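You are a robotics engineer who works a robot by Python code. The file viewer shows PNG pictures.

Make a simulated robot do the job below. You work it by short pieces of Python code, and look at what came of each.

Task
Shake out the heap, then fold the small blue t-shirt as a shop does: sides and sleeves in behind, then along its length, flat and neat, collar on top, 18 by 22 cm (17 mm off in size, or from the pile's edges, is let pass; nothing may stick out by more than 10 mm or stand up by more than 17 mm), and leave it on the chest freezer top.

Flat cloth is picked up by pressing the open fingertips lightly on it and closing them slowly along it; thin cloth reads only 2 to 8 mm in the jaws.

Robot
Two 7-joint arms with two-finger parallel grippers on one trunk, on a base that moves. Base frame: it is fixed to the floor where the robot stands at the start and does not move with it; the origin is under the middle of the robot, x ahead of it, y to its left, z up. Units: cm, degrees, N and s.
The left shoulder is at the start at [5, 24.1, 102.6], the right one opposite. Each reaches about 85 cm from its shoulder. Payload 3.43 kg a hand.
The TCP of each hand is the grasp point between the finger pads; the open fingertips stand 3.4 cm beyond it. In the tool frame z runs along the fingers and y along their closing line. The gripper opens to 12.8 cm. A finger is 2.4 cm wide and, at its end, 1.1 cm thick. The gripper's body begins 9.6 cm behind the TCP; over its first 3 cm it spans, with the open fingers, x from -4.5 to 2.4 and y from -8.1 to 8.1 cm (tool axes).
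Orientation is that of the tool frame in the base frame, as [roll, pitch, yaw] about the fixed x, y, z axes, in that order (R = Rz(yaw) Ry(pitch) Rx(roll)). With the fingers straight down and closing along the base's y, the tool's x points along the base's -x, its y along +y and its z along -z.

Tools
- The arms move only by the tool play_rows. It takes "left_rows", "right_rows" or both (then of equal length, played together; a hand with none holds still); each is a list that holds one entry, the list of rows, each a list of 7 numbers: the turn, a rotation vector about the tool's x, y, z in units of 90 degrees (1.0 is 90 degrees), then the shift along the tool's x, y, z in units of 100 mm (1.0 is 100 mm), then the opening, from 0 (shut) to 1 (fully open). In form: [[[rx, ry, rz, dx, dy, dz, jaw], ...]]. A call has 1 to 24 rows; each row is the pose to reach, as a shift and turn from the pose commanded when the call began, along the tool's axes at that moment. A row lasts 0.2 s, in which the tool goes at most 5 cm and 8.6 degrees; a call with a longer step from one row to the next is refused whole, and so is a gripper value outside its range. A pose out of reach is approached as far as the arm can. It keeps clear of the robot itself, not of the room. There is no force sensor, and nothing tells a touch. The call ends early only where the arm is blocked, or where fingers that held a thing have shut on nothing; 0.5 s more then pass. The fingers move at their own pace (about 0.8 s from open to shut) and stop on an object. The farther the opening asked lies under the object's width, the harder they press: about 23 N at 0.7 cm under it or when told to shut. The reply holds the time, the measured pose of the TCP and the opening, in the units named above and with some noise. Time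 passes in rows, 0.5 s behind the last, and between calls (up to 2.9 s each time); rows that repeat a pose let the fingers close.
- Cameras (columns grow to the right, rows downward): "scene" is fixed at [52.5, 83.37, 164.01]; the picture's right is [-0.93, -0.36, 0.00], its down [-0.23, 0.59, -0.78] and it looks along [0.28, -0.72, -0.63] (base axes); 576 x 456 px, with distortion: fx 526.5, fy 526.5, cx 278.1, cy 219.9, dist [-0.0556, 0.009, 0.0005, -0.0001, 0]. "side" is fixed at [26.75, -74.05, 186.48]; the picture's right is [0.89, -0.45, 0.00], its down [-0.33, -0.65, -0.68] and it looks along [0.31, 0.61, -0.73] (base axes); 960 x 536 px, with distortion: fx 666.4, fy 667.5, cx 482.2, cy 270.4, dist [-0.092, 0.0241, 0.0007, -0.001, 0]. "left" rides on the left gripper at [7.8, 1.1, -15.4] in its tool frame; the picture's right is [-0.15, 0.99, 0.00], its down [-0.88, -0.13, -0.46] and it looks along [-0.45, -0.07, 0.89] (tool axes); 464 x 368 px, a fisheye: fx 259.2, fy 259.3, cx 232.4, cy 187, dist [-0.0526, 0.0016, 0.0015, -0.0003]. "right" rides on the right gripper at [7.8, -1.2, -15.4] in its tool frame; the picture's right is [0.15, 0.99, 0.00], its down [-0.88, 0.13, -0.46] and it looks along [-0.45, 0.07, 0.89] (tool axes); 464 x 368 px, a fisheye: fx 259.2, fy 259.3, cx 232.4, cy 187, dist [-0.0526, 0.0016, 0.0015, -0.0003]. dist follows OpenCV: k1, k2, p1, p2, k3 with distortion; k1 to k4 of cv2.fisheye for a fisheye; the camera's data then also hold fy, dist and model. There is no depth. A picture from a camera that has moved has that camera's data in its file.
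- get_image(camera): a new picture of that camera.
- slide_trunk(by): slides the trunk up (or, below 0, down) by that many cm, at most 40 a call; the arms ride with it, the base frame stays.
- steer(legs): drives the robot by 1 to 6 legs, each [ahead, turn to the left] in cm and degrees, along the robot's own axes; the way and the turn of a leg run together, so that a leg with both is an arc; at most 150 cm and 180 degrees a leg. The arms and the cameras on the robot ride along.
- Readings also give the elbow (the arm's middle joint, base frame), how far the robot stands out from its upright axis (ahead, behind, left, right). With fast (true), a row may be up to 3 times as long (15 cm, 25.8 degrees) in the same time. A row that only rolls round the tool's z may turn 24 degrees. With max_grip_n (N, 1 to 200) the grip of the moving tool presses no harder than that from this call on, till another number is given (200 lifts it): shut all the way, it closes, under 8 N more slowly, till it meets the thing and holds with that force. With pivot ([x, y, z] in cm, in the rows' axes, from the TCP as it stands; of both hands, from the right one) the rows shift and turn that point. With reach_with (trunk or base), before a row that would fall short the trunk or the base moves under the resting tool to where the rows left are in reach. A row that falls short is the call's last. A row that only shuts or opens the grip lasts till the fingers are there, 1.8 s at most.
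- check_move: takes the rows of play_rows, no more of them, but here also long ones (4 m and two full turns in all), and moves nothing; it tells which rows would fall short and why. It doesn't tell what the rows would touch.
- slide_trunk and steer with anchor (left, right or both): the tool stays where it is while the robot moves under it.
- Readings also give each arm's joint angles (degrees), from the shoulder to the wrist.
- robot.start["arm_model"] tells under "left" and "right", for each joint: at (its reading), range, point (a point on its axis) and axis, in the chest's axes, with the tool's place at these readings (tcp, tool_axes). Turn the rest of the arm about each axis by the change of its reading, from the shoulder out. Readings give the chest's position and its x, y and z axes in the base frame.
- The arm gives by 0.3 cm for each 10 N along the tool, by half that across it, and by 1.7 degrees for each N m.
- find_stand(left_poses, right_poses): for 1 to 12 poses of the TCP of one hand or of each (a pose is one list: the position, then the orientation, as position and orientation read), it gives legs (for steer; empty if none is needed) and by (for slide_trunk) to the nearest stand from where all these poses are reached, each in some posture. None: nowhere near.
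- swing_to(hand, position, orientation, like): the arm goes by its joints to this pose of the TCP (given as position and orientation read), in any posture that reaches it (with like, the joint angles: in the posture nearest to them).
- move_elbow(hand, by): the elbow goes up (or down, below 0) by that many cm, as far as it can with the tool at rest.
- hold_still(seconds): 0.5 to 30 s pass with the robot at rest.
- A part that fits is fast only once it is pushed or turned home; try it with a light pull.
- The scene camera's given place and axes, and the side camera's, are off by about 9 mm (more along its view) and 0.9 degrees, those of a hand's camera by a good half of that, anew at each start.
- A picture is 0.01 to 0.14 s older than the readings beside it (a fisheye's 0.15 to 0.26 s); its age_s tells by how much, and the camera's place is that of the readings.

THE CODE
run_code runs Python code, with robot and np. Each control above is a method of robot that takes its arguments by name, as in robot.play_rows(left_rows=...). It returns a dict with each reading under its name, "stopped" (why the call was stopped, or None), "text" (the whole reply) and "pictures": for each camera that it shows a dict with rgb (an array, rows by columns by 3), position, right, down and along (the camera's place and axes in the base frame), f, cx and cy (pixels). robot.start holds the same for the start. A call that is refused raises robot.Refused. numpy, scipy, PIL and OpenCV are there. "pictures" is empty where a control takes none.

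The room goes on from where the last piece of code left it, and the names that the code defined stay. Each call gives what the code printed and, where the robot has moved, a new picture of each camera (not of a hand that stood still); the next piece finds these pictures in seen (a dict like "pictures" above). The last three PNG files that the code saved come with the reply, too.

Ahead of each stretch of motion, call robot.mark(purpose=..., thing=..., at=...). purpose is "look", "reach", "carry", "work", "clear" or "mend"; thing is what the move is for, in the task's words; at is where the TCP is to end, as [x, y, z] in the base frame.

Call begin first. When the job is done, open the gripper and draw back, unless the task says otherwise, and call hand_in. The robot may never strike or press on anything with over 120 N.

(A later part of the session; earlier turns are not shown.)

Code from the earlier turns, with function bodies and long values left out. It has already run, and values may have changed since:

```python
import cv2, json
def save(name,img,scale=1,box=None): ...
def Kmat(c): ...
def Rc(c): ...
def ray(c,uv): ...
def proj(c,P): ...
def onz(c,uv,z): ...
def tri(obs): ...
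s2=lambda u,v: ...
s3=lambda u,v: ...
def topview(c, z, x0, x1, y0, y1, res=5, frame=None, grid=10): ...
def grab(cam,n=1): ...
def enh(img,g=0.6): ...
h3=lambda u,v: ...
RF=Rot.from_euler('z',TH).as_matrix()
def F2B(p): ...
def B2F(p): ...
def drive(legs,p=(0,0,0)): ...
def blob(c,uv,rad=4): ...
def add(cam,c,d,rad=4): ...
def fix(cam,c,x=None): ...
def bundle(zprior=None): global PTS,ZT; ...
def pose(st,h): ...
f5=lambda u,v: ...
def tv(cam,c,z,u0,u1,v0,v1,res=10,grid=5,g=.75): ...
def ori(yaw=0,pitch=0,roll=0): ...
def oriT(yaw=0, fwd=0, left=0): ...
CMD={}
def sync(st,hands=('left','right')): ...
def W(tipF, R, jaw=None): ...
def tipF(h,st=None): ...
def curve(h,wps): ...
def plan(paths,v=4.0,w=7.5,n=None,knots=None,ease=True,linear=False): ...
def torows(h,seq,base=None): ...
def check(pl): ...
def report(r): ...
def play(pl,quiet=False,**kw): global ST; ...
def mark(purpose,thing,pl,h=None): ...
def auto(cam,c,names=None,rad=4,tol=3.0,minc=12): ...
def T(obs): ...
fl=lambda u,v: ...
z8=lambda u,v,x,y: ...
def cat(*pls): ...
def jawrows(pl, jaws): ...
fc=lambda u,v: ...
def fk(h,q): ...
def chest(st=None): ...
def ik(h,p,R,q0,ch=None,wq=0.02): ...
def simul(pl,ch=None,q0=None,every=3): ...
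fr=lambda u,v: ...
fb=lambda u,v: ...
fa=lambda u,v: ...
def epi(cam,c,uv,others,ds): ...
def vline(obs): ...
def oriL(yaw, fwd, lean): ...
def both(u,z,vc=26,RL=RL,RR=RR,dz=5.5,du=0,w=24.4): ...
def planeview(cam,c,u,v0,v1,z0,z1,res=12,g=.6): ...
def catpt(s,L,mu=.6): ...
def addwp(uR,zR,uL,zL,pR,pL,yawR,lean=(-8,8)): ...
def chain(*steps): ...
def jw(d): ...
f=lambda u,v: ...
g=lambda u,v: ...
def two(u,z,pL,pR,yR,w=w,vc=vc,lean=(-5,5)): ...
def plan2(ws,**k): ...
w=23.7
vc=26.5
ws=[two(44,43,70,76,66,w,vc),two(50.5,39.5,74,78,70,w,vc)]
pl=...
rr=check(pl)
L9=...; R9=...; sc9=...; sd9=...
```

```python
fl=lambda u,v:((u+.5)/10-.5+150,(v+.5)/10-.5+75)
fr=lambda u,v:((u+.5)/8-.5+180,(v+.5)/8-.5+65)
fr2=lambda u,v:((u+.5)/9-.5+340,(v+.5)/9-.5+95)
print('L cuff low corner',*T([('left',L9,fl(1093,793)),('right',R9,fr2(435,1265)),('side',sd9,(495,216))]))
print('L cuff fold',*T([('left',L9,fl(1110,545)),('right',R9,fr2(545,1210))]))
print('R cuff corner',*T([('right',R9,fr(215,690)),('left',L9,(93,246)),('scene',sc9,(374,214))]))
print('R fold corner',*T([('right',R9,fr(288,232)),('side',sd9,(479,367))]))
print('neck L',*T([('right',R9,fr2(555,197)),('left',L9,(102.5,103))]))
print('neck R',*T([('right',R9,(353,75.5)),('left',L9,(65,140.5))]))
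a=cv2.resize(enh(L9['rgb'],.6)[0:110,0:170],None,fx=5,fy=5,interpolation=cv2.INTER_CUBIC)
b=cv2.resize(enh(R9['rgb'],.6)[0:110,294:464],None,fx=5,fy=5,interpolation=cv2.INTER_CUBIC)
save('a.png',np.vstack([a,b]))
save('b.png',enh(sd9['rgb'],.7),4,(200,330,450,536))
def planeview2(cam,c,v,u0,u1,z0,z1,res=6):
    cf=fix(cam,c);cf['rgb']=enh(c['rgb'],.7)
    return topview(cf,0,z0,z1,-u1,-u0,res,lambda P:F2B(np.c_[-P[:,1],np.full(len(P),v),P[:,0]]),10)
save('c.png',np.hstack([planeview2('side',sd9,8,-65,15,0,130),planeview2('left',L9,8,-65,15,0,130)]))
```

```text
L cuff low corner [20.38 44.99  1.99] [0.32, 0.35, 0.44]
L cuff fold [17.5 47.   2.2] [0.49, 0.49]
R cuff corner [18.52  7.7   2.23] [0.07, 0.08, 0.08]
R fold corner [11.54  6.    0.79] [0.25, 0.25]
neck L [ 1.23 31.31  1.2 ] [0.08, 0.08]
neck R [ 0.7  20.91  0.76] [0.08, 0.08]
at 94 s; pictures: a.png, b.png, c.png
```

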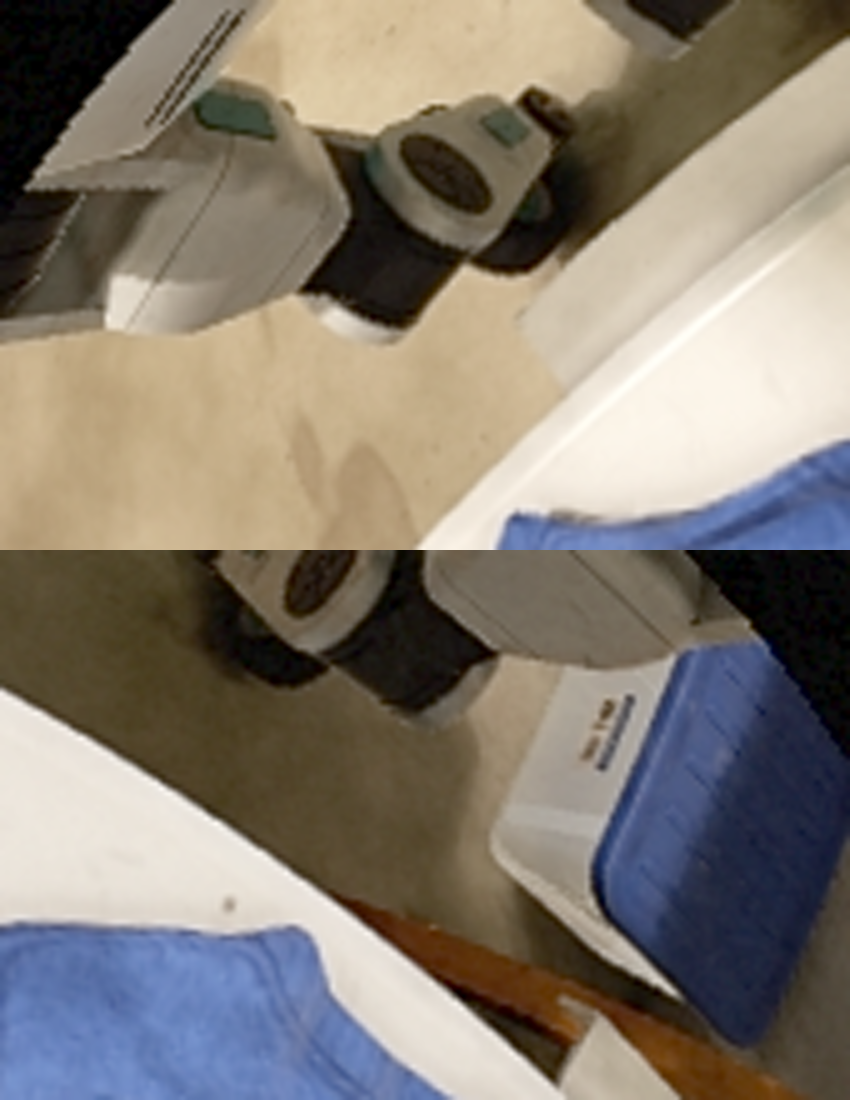

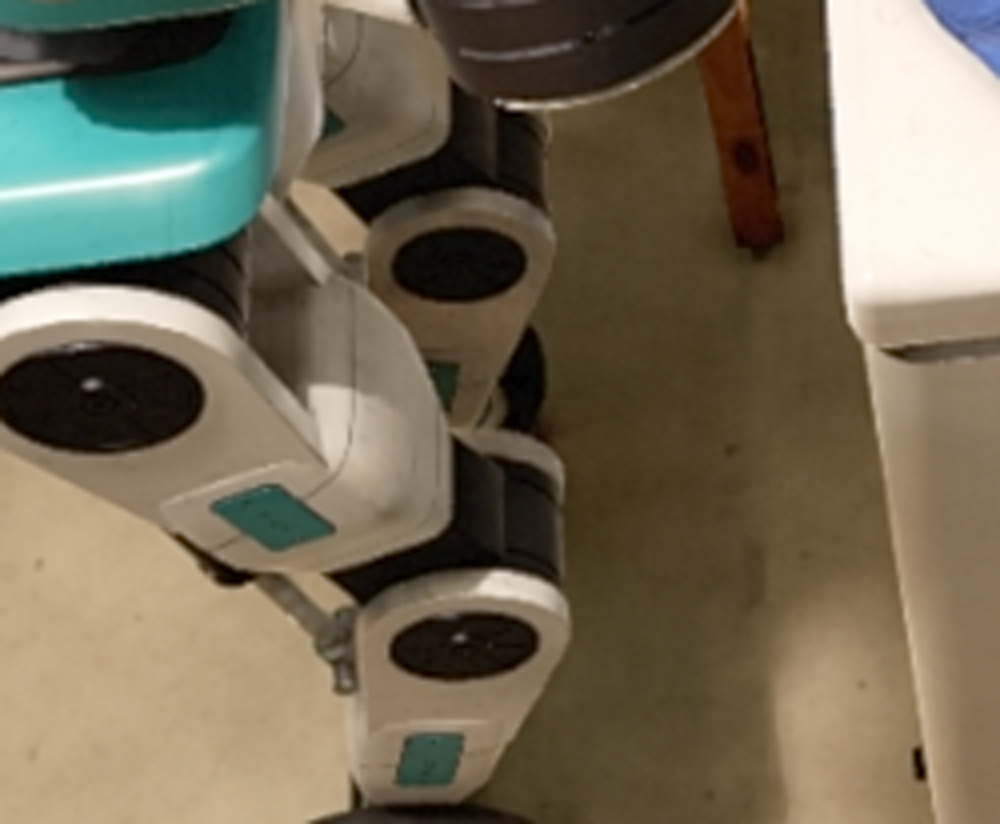

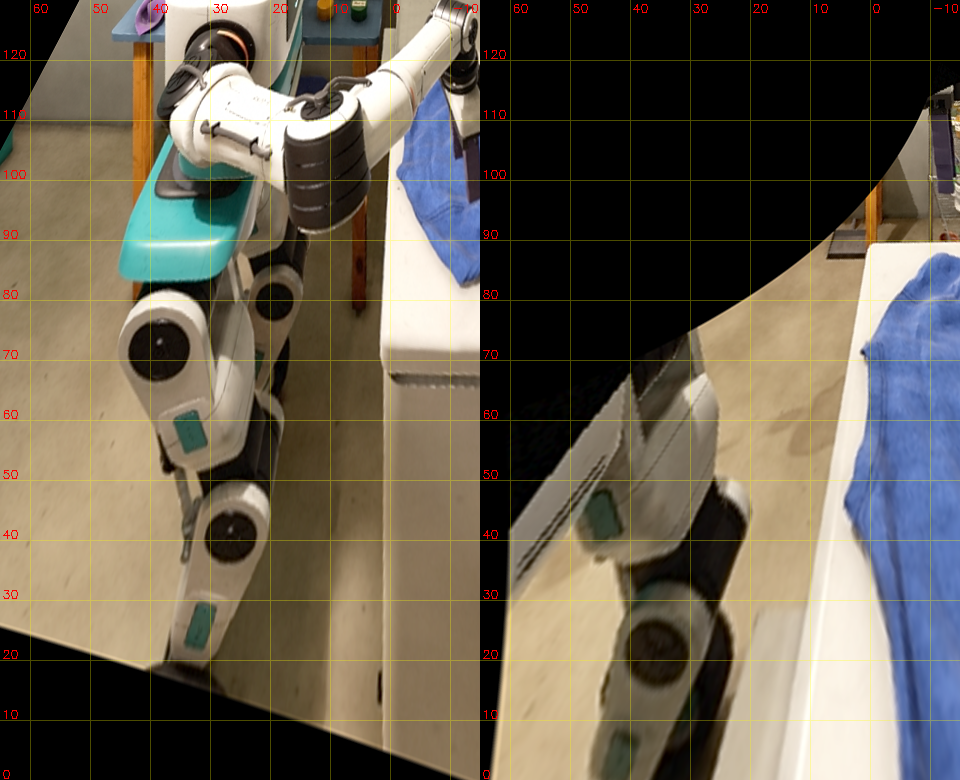

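```python
robot.mark(purpose='reach',thing='sleeves of the small blue t-shirt',at=[round(float(x),1) for x in CMD['left'][0]+RF@[7,0,0]])
r=robot.steer(legs=[[7,-1.5]]); ST=r; sync(r); report(r); print(r['robot x, y, heading'])
La=grab('left',4);Ra=grab('right',4)
auto('left',L9,rad=5);auto('left',La,rad=5);auto('right',Ra);auto('right',R9)
ims=[tv(k,c,ZT+2,4,30,v0,v0+22,30,grid=2,g=.5) for k,c,v0 in(('left',La,32),('right',Ra,0))]
save('a.png',np.hstack(ims))
```

```text
left tip [19.28 44.22 15.05] cmd [19.28 44.22 15.05] jaw 4.99 q [116.8, 40.5, -114.5, 100.1, 106.8, -75.1, 26.9] elbow [ -2.46  68.18 131.  ]
right tip [17.67  8.25 15.06] cmd [17.67  8.25 15.06] jaw 4.97 q [121.3, 39.5, -118.8, 105.5, -71.8, 71.9, -134.8] elbow [ -1.76 -17.13 132.8 ]
t 98.1 stopped stopped in leg 1: the robot was blocked (the scanner: something stands in the base's way); the commanded pose is now the measured one chest [-29.31  24.98 120.57]
[25.24, 20.25, -18.5]
left [('E', [0.7, -1.2]), ('F', [-0.5, -1.2]), ('G', [-0.2, -1.5])]
left [('E', [0.4, -1.2]), ('F', [-0.5, -0.9]), ('G', [-0.3, -1.1]), ('J', [0.2, -1.2])]
right [('F', [0.5, 0.3]), ('G', [0.5, 0.5])]
right [('F', [-0.2, 0.7]), ('G', [-0.0, 0.9])]
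at 98 s; pictures: scene, right, left, side, a.png
```

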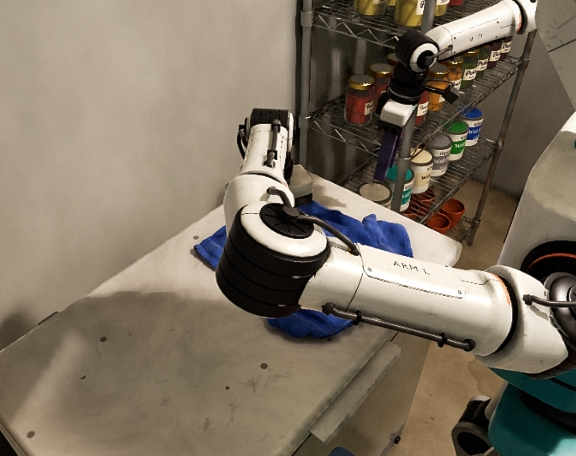

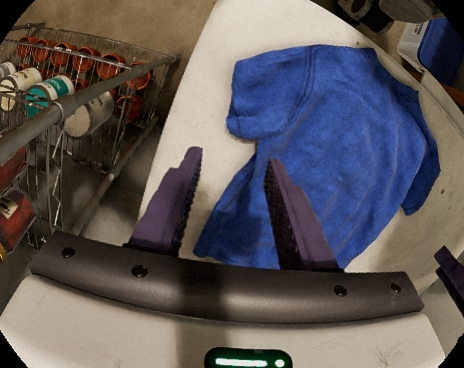

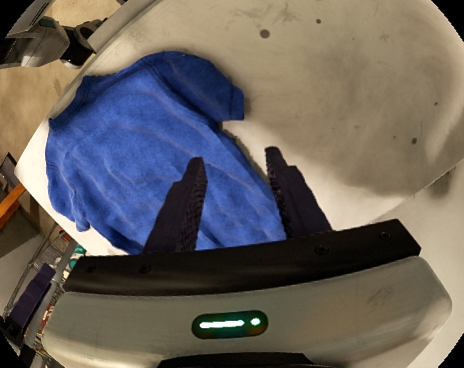

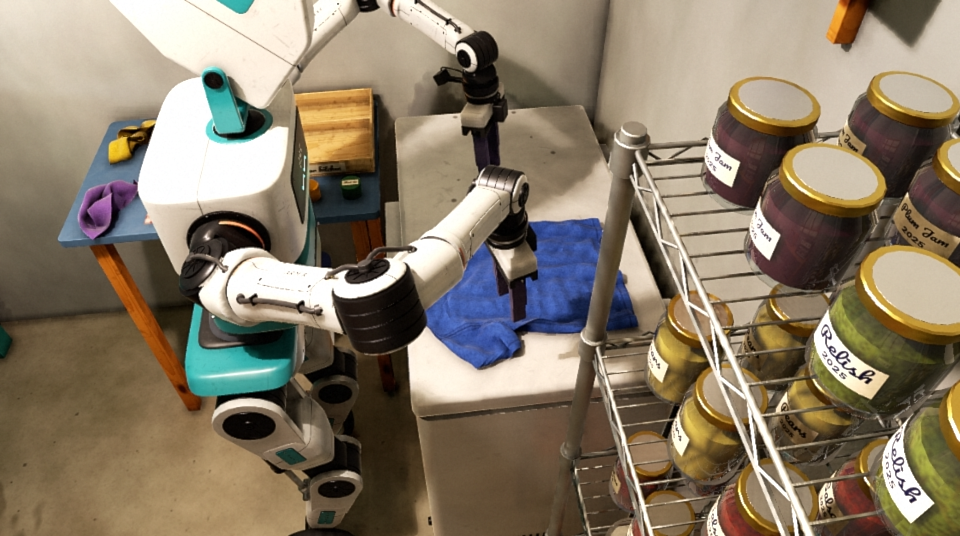

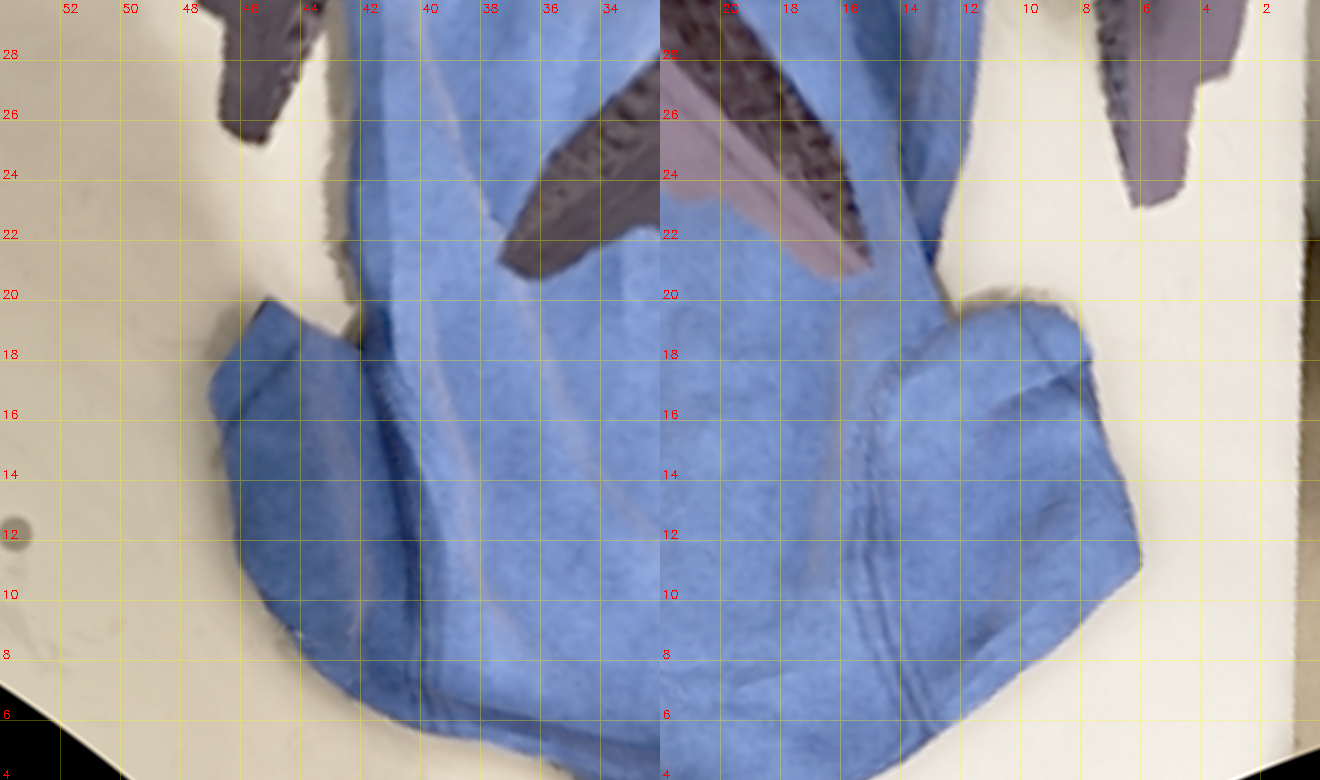

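```python
bundle(zprior=(85.0,0.08)); ZT=85.0
RLg=ori(-36,0,0);RRg=ori(12,0,0)
pl=chain(lambda:plan({'left':[W([19.1,45.2,5],RLg,3.8),W([19.1,45.2,0.25],RLg,3.8)],'right':[W([18.7,8.2,5],RRg,3.8),W([18.7,8.2,0.3],RRg,3.8)]},v=3),
         lambda:jw({'left':[3.8,3,2.2,1.4,0,0],'right':[3.8,3,2.2,1.4,0,0]}))
rr=check(pl)
if 'every row' in rr['text']:
    mark('reach','sleeves of the small blue t-shirt',pl,'left'); r=play(pl)
```

```text
scene [-0.35  0.41  0.45  0.05  1.01  0.22]
side [-0.    0.1   0.42 -0.06  0.05  0.31]
left [ 0.27 -0.16 -0.03 -0.14  0.37 -0.82]
right [ 0.1  -0.03 -0.7  -0.11  0.01  0.35]
z 84.91501109117601 0.07392865714546004 rms 0.5946414546638056 max 2.311860819402944
12 rows: every row is in reach
left tip [19.07 45.2   0.27] cmd [19.1  45.2   0.25] jaw 0.38 q [100.7, 35.2, -120.5, 93.4, 98.1, -65.5, 17.2] elbow [  1.14  66.05 124.4 ]
right tip [18.72  8.28  0.39] cmd [18.7  8.2  0.3] jaw 0.4 q [104.4, 31.1, -125.3, 95.3, -79.1, 61.8, -133.4] elbow [  3.06 -13.34 126.2 ]
t 106.1 stopped None chest [-29.34  24.98 120.55]
at 106 s; pictures: scene, right, left, side
```

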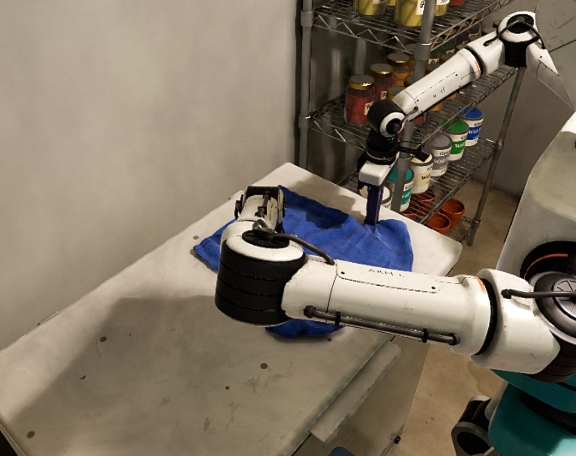

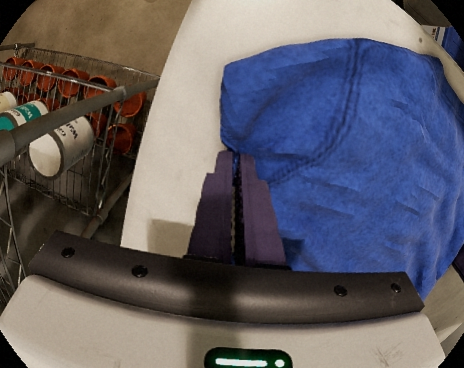

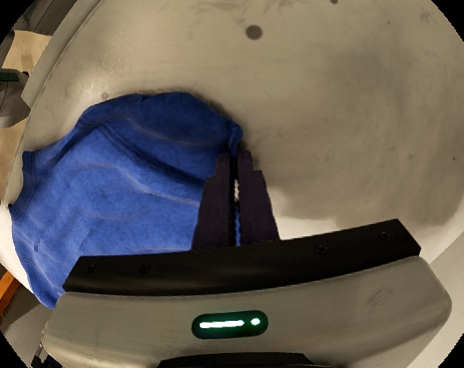

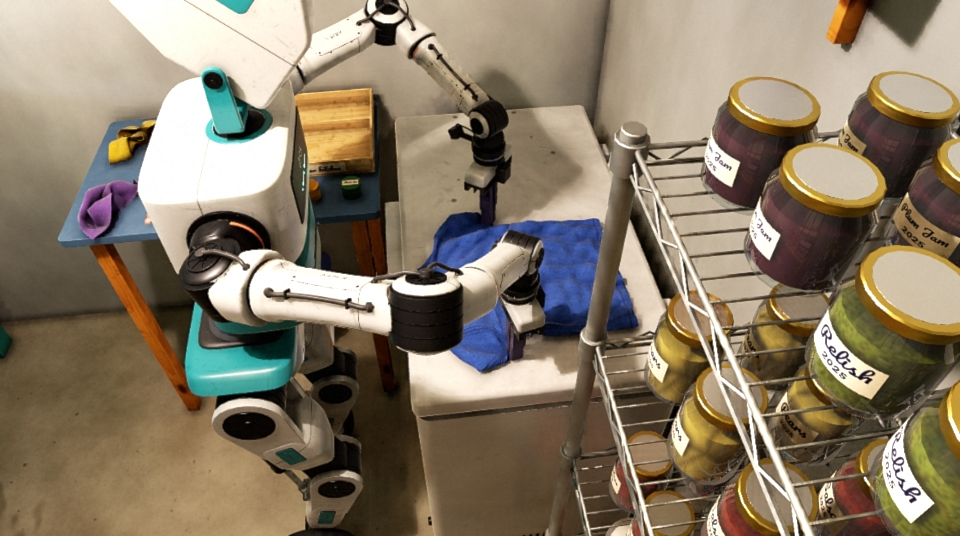

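```python
print(tipF('left'),tipF('right'),ZT)
pl=plan({'left':[W([18.2,45.6,4],ori(-30,0,-10),0),W([17.4,46.4,8],ori(-22,0,-22))],
         'right':[W([18.0,7.8,4],ori(13,0,8),0),W([17.4,6.6,8],ori(15,0,14))]},v=2,w=5)
o=simul(pl,every=30); rr=check(pl)
if 'every row' in rr['text']:
    mark('work','spread the sleeves of the small blue t-shirt',pl,'left'); r=play(pl)
    La=grab('left',3);Ra=grab('right',3);sda=grab('side',3);sca=grab('scene',2)
    save('a.png',np.hstack([enh(Ra['rgb'],.5)[10:280,170:464],enh(La['rgb'],.5)[10:280,0:300]]),2.6)
    save('b.png',enh(sda['rgb'],.6),6,(410,185,650,385))
```

```text
[19.1  45.2   0.25] [18.7  8.2  0.3] 85.0
left 0 [ 101.   36. -120.   93.  100.  -66.   16.] err 0.0 elb [  1.  67. 125.] wr [ 19.  46. 113.]
left 6 [ 102.   49. -112.   89.  120.  -73.    9.] err 0.0 elb [ -4.  72. 124.] wr [ 21.  56. 118.]
right 0 [ 105.   33. -125.   96.  -78.   62. -135.] err 0.0 elb [  3. -14. 126.] wr [ 19.   7. 113.]
right 6 [ 109.   46. -118.   98.  -66.   67. -151.] err 0.0 elb [ -2. -20. 127.] wr [ 19.   0. 119.]
7 rows: every row is in reach
left tip [17.41 46.4   8.04] cmd [17.4 46.4  8. ] jaw 0.38 q [101.9, 49.0, -111.9, 89.0, 120.3, -72.8, 8.9] elbow [ -3.58  71.71 124.4 ]
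right tip [17.4   6.66  7.98] cmd [17.4  6.6  8. ] jaw 0.38 q [108.8, 46.1, -118.6, 97.9, -65.8, 66.6, -151.8] elbow [ -1.76 -19.88 127.1 ]
t 108.0 stopped None chest [-29.31  24.98 120.66]
at 108 s; pictures: scene, right, left, side, a.png, b.png
```

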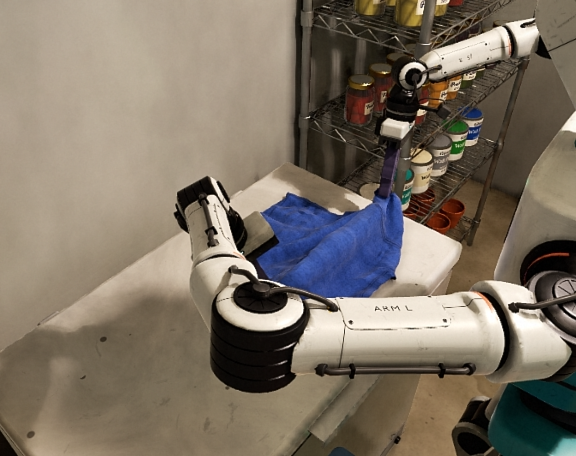

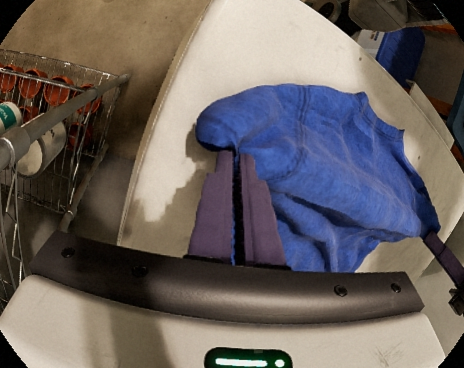

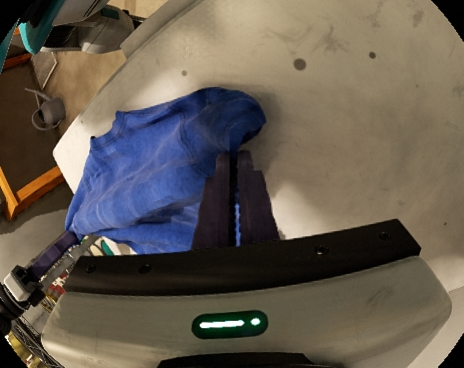

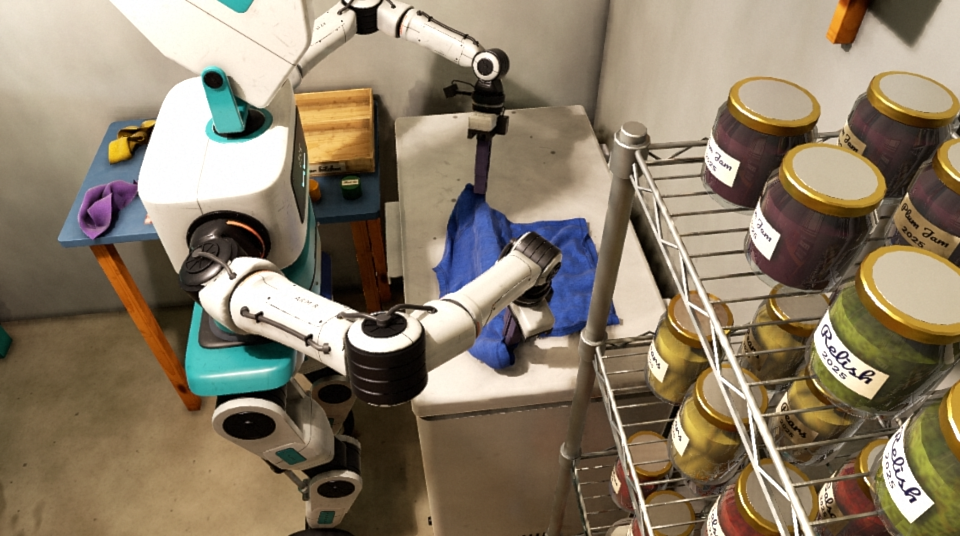

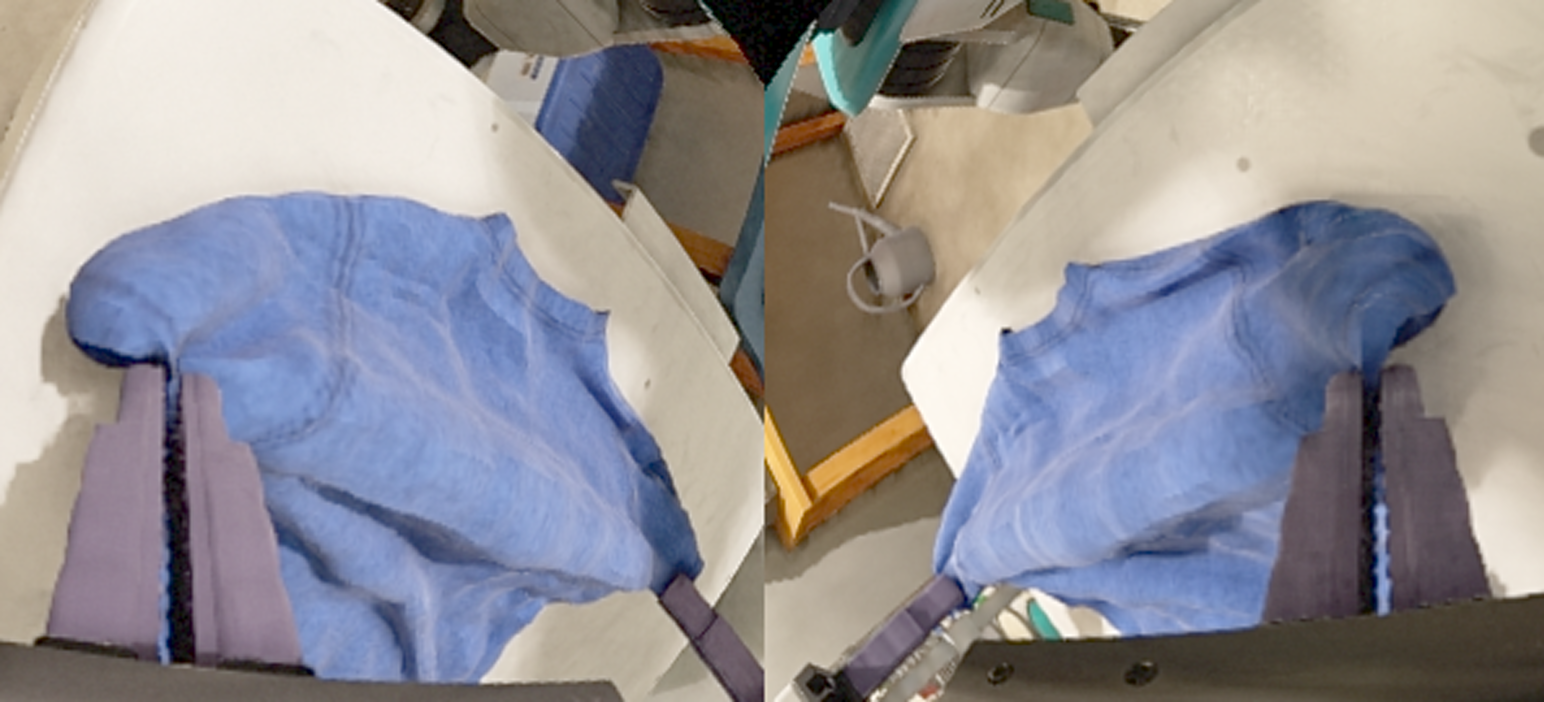

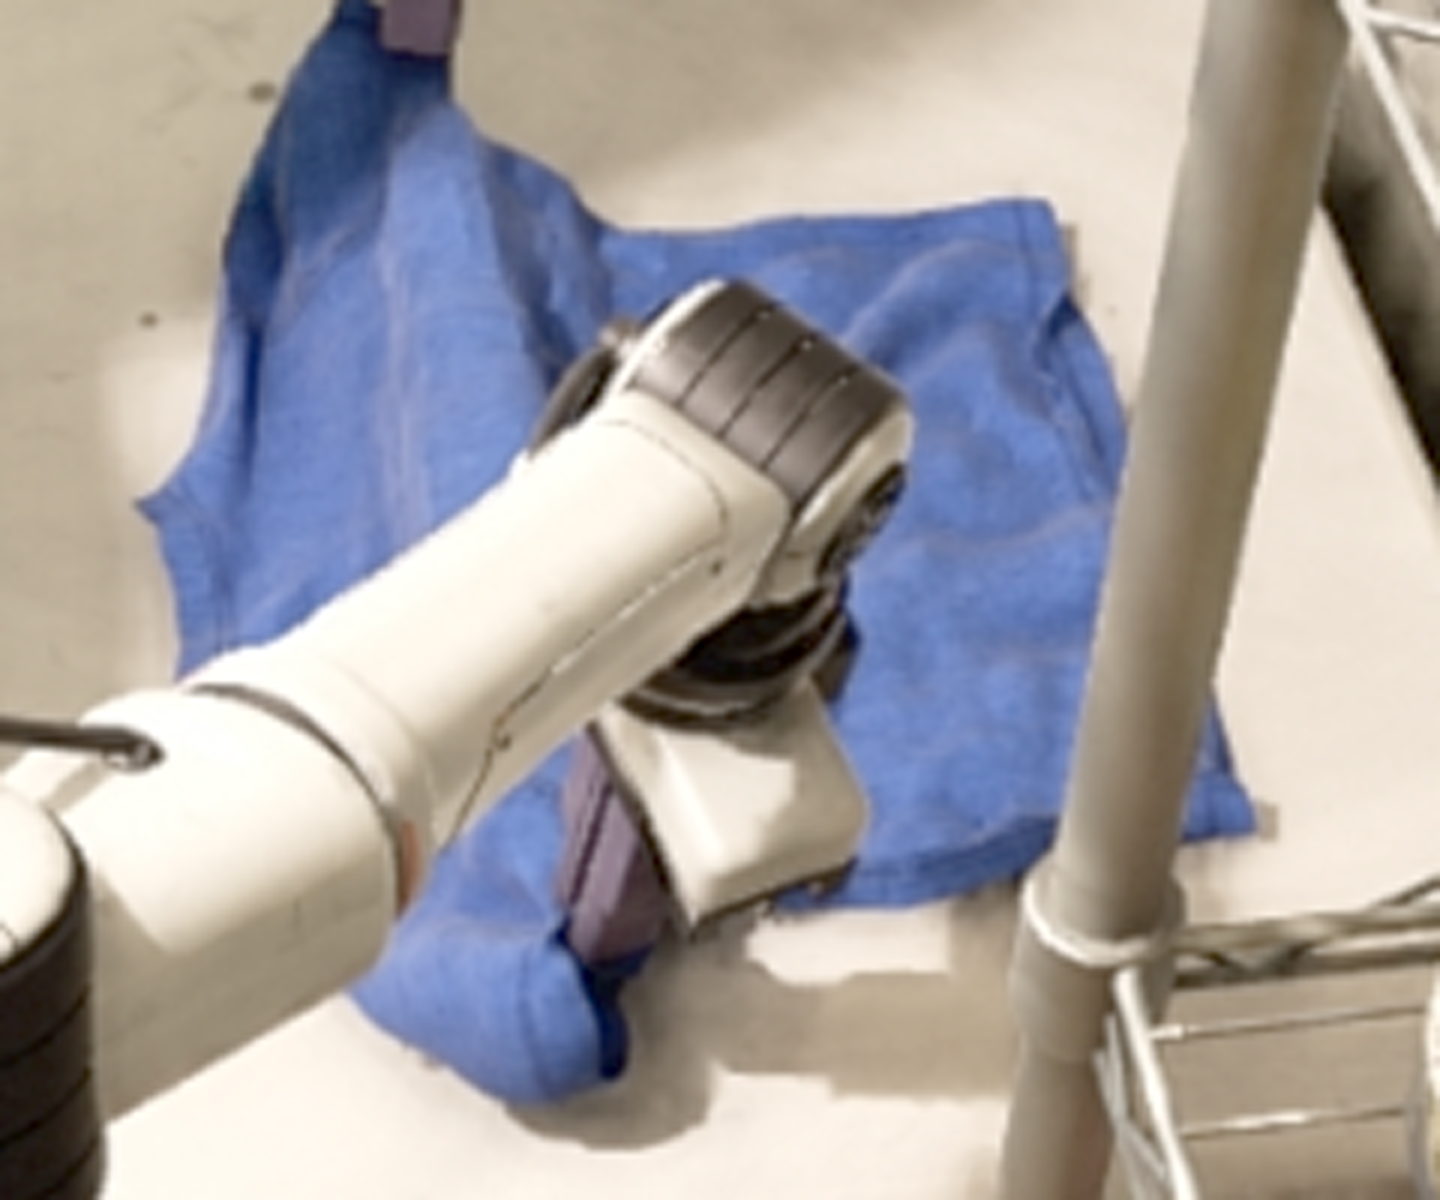

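```python
pl=chain(lambda:plan({'left':[W([17.6,46.7,4.5],ori(-22,0,-24)),W([18.8,46.9,1.5],ori(-24,0,-24))],
                      'right':[W([17.6,6.4,4.5],ori(16,0,15)),W([18.8,6.2,1.4],ori(18,0,15))]},v=1.6,w=5),
         lambda:jw({'left':[2.6,2.6],'right':[2.6,2.6]}),
         lambda:plan({'left':[W([19.6,48.3,6],ori(-22,2,-20),3.4),W([35,42,15],ori(-5,14,-3),5)],
                      'right':[W([19.6,5.3,6],ori(15,2,12),3.4),W([35,11,15],ori(5,14,3),5)]},v=3.5,w=7))
o=simul(pl,every=30); rr=check(pl)
if 'every row' in rr['text']:
    mark('work','spread the sleeves of the small blue t-shirt',pl,'left'); r=play(pl)
    La=grab('left',3);Ra=grab('right',3);sda=grab('side',3);sca=grab('scene',3)
    ims=[tv(k,c,ZT+.8,-2,50,0,54,12,g=.55) for k,c in(('scene',sca),('side',sda),('left',La),('right',Ra))]
    save('c.png',np.vstack([np.hstack(ims[:2]),np.hstack(ims[2:])]))
```

```text
left 0 [ 101.   49. -112.   88.  121.  -72.    8.] err 0.0 elb [ -4.  72. 124.] wr [ 21.  56. 117.]
left 16 [ 108.   23. -114.   64.  108.  -70.   31.] err 0.0 elb [  3.  60. 129.] wr [ 29.  44. 126.]
right 0 [ 108.   46. -119.   98.  -66.   66. -152.] err 0.0 elb [ -2. -20. 127.] wr [ 19.   0. 118.]
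right 16 [ 110.   21. -116.   66.  -71.   68. -145.] err 0.0 elb [  4.  -8. 130.] wr [ 29.   9. 126.]
17 rows: every row is in reach
left tip [34.98 41.96 15.  ] cmd [35. 42. 15.] jaw 5.08 q [108.6, 22.6, -114.4, 64.1, 108.1, -69.4, 31.2] elbow [  3.22  59.78 129.1 ]
right tip [34.96 11.02 14.96] cmd [35. 11. 15.] jaw 4.88 q [109.5, 21.3, -115.7, 65.4, -71.5, 68.8, -144.8] elbow [  4.35  -8.23 129.6 ]
t 112.8 stopped None chest [-29.31  24.97 120.54]
at 113 s; pictures: scene, right, left, side, c.png
```

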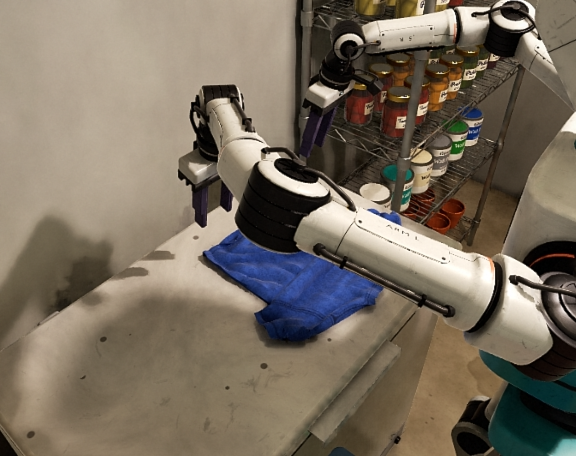

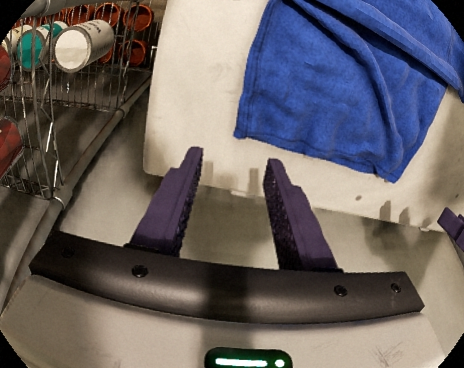

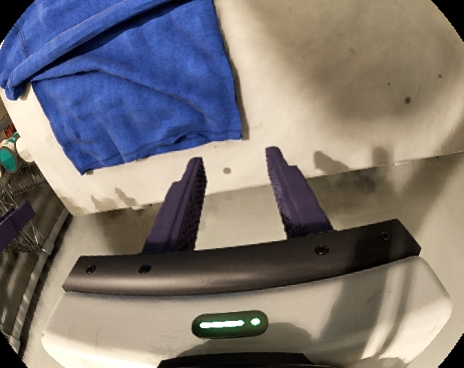

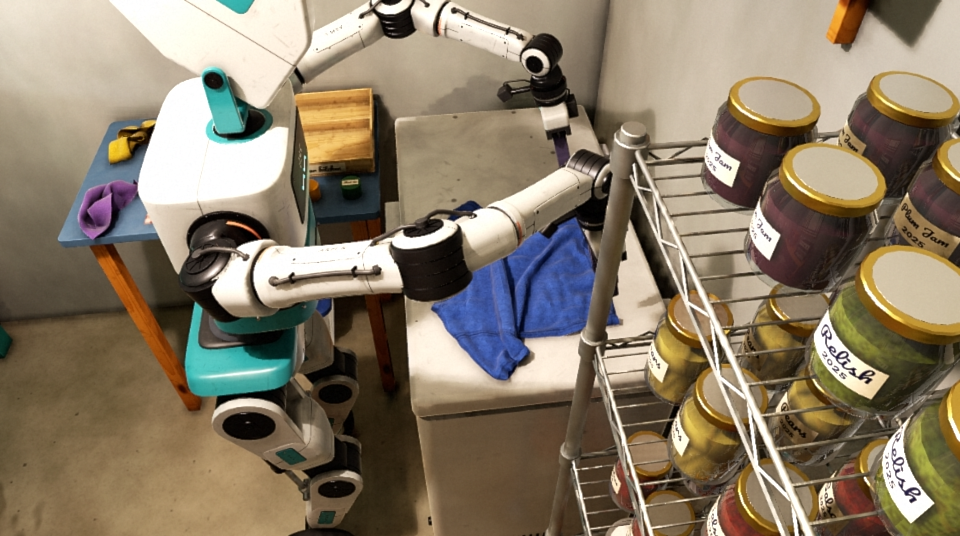

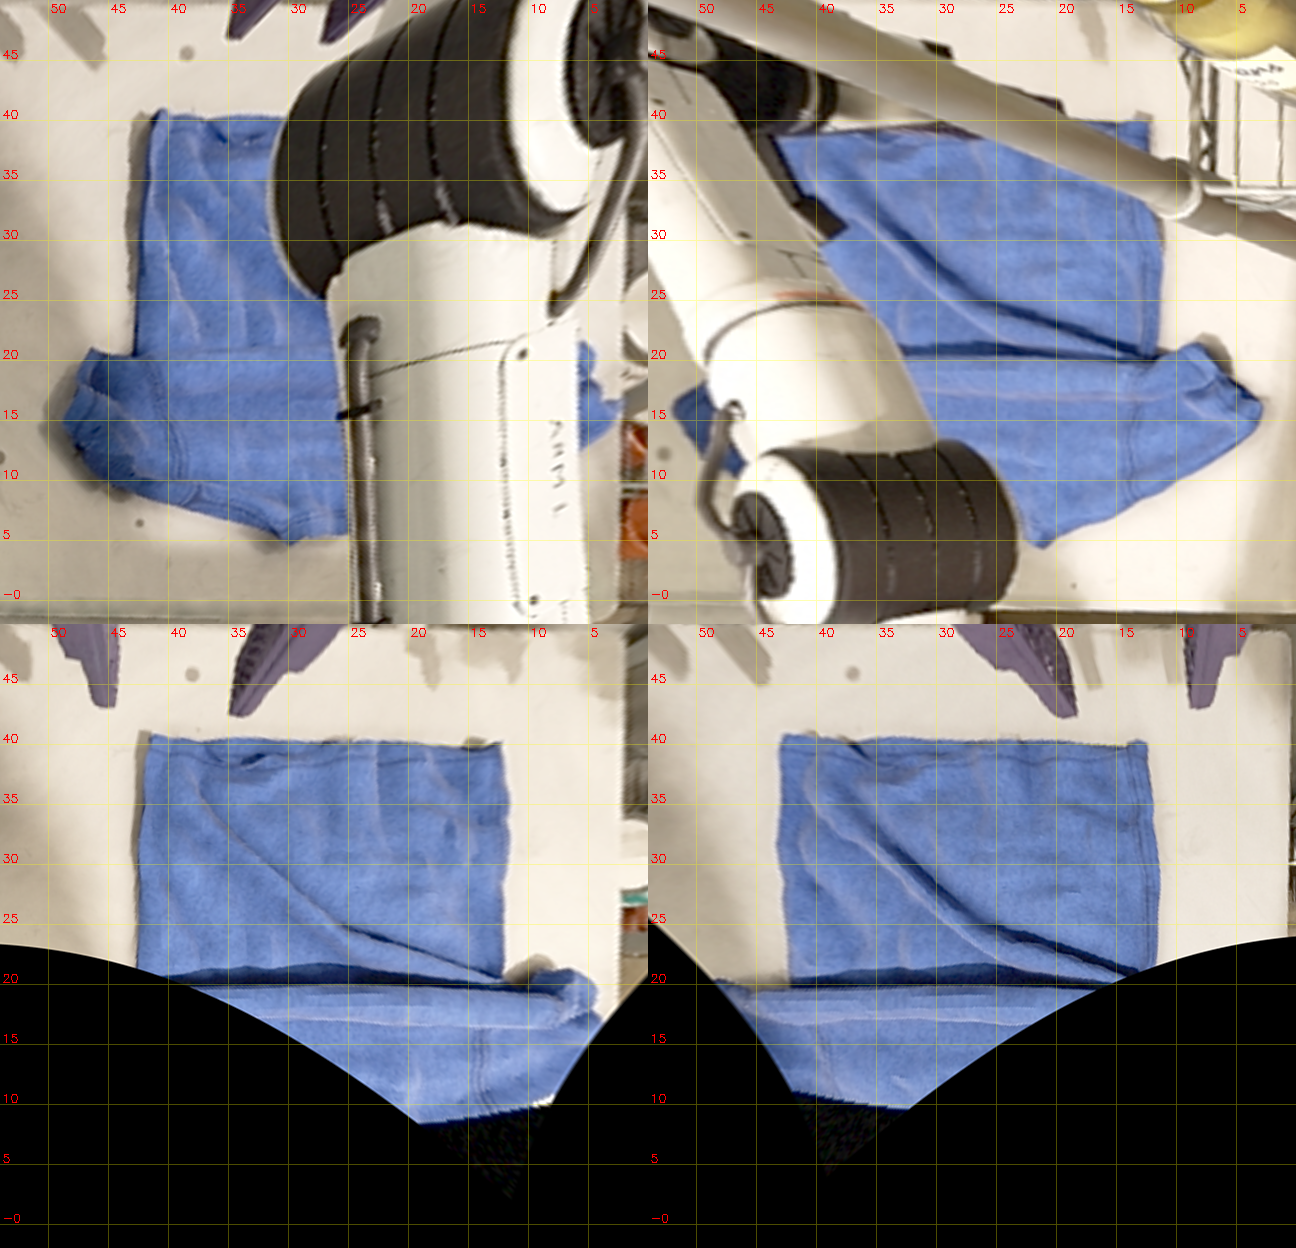

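```python
print('hem L',*T([('left',La,(242,137)),('right',Ra,(395,182))]),'hem R',*T([('left',La,(82,175)),('right',Ra,(234,136))]))
RLg=ori(0,20,0);RRg=ori(0,20,0)
pl=chain(lambda:plan({'left':[W([37.2,41.9,4.5],RLg,3.5),W([38.3,41.9,0.55],RLg,3.5)],'right':[W([37,12.6,4.5],RRg,3.5),W([38.1,12.6,0.55],RRg,3.5)]},v=3),
         lambda:jw({'left':[3.5,2.8,2.1,1.4,0,0],'right':[3.5,2.8,2.1,1.4,0,0]}))
rr=check(pl)
if 'every row' in rr['text']:
    mark('reach','hem of the small blue t-shirt',pl,'left'); r=play(pl)
```

```text
hem L [39.99 41.66  1.82] [0.02, 0.02] hem R [40.11 12.56  0.91] [0.06, 0.06]
13 rows: every row is in reach
left tip [38.27 41.9   0.61] cmd [38.3  41.9   0.55] jaw 0.25 q [94.4, 16.7, -120.9, 59.0, 95.2, -52.0, 43.8] elbow [  5.41  56.84 121.8 ]
right tip [38.09 12.65  0.65] cmd [38.1  12.6   0.55] jaw 0.29 q [95.8, 13.0, -123.7, 59.2, -83.1, 51.7, -131.1] elbow [  6.66  -3.93 122.5 ]
t 121.1 stopped None chest [-29.35  24.98 120.53]
at 121 s; pictures: scene, right, left, side
```

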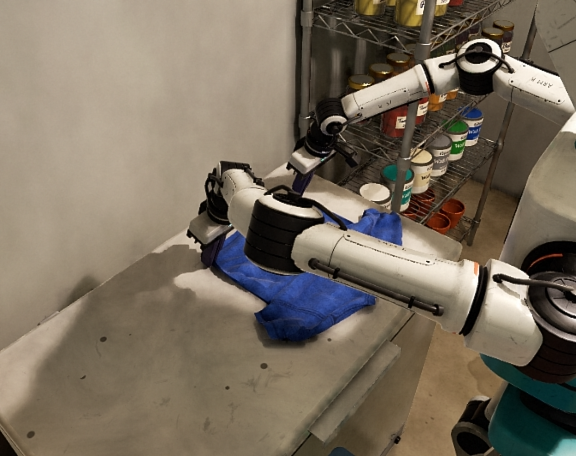

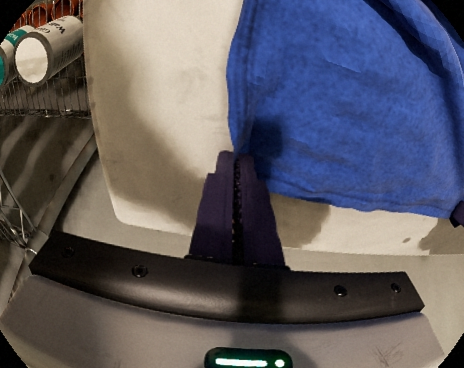

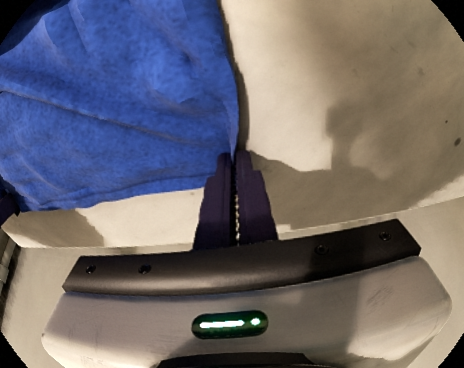

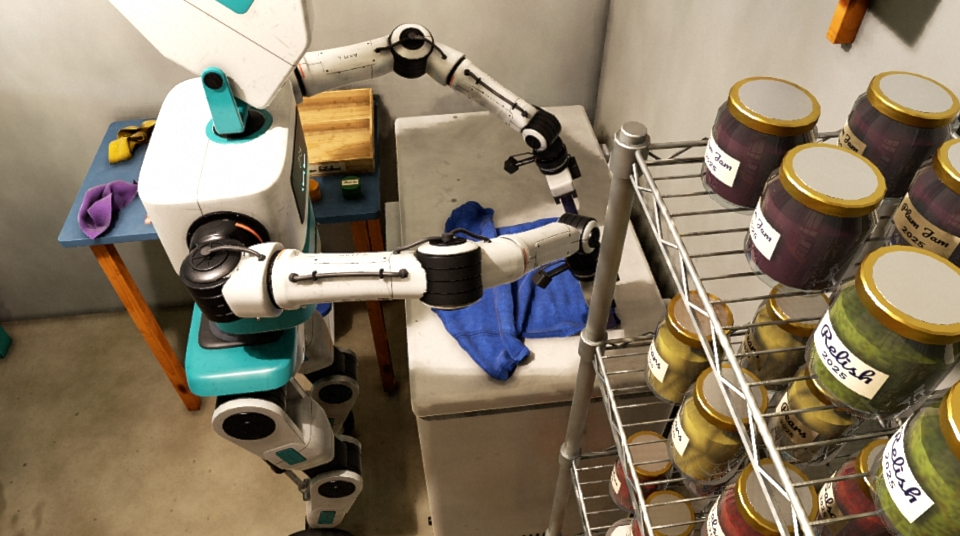

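```python
pl=plan({'left':[W([39.2,41.9,1.8],ori(0,22,0),0),W([45.2,41.7,1.6],ori(0,29,0))],'right':[W([39.0,12.3,1.8],ori(0,22,0),0),W([45.1,11.7,1.6],ori(0,29,0))]},v=1.3)
rr=check(pl)
if 'every row' in rr['text']:
    mark('work','spread the small blue t-shirt flat',pl,'left'); r=play(pl)
    La=grab('left',2);Ra=grab('right',2);sda=grab('side',3);sca=grab('scene',3)
    ims=[tv(k,c,ZT+.8,-2,50,0,54,12,g=.55) for k,c in(('scene',sca),('side',sda),('left',La),('right',Ra))]
    save('c.png',np.vstack([np.hstack(ims[:2]),np.hstack(ims[2:])]))
```

```text
7 rows: every row is in reach
left tip [45.17 41.69  1.6 ] cmd [45.2 41.7  1.6] jaw 0.25 q [90.0, 10.7, -119.2, 43.8, 93.1, -45.6, 38.5] elbow [  6.08  53.69 119.6 ]
right tip [45.03 11.77  1.56] cmd [45.1 11.7  1.6] jaw 0.27 q [91.2, 8.7, -122.3, 44.6, -85.7, 45.9, -137.1] elbow [  7.01  -1.58 120.2 ]
t 123.1 stopped None chest [-29.31  24.98 120.61]
at 123 s; pictures: scene, right, left, side, c.png
```

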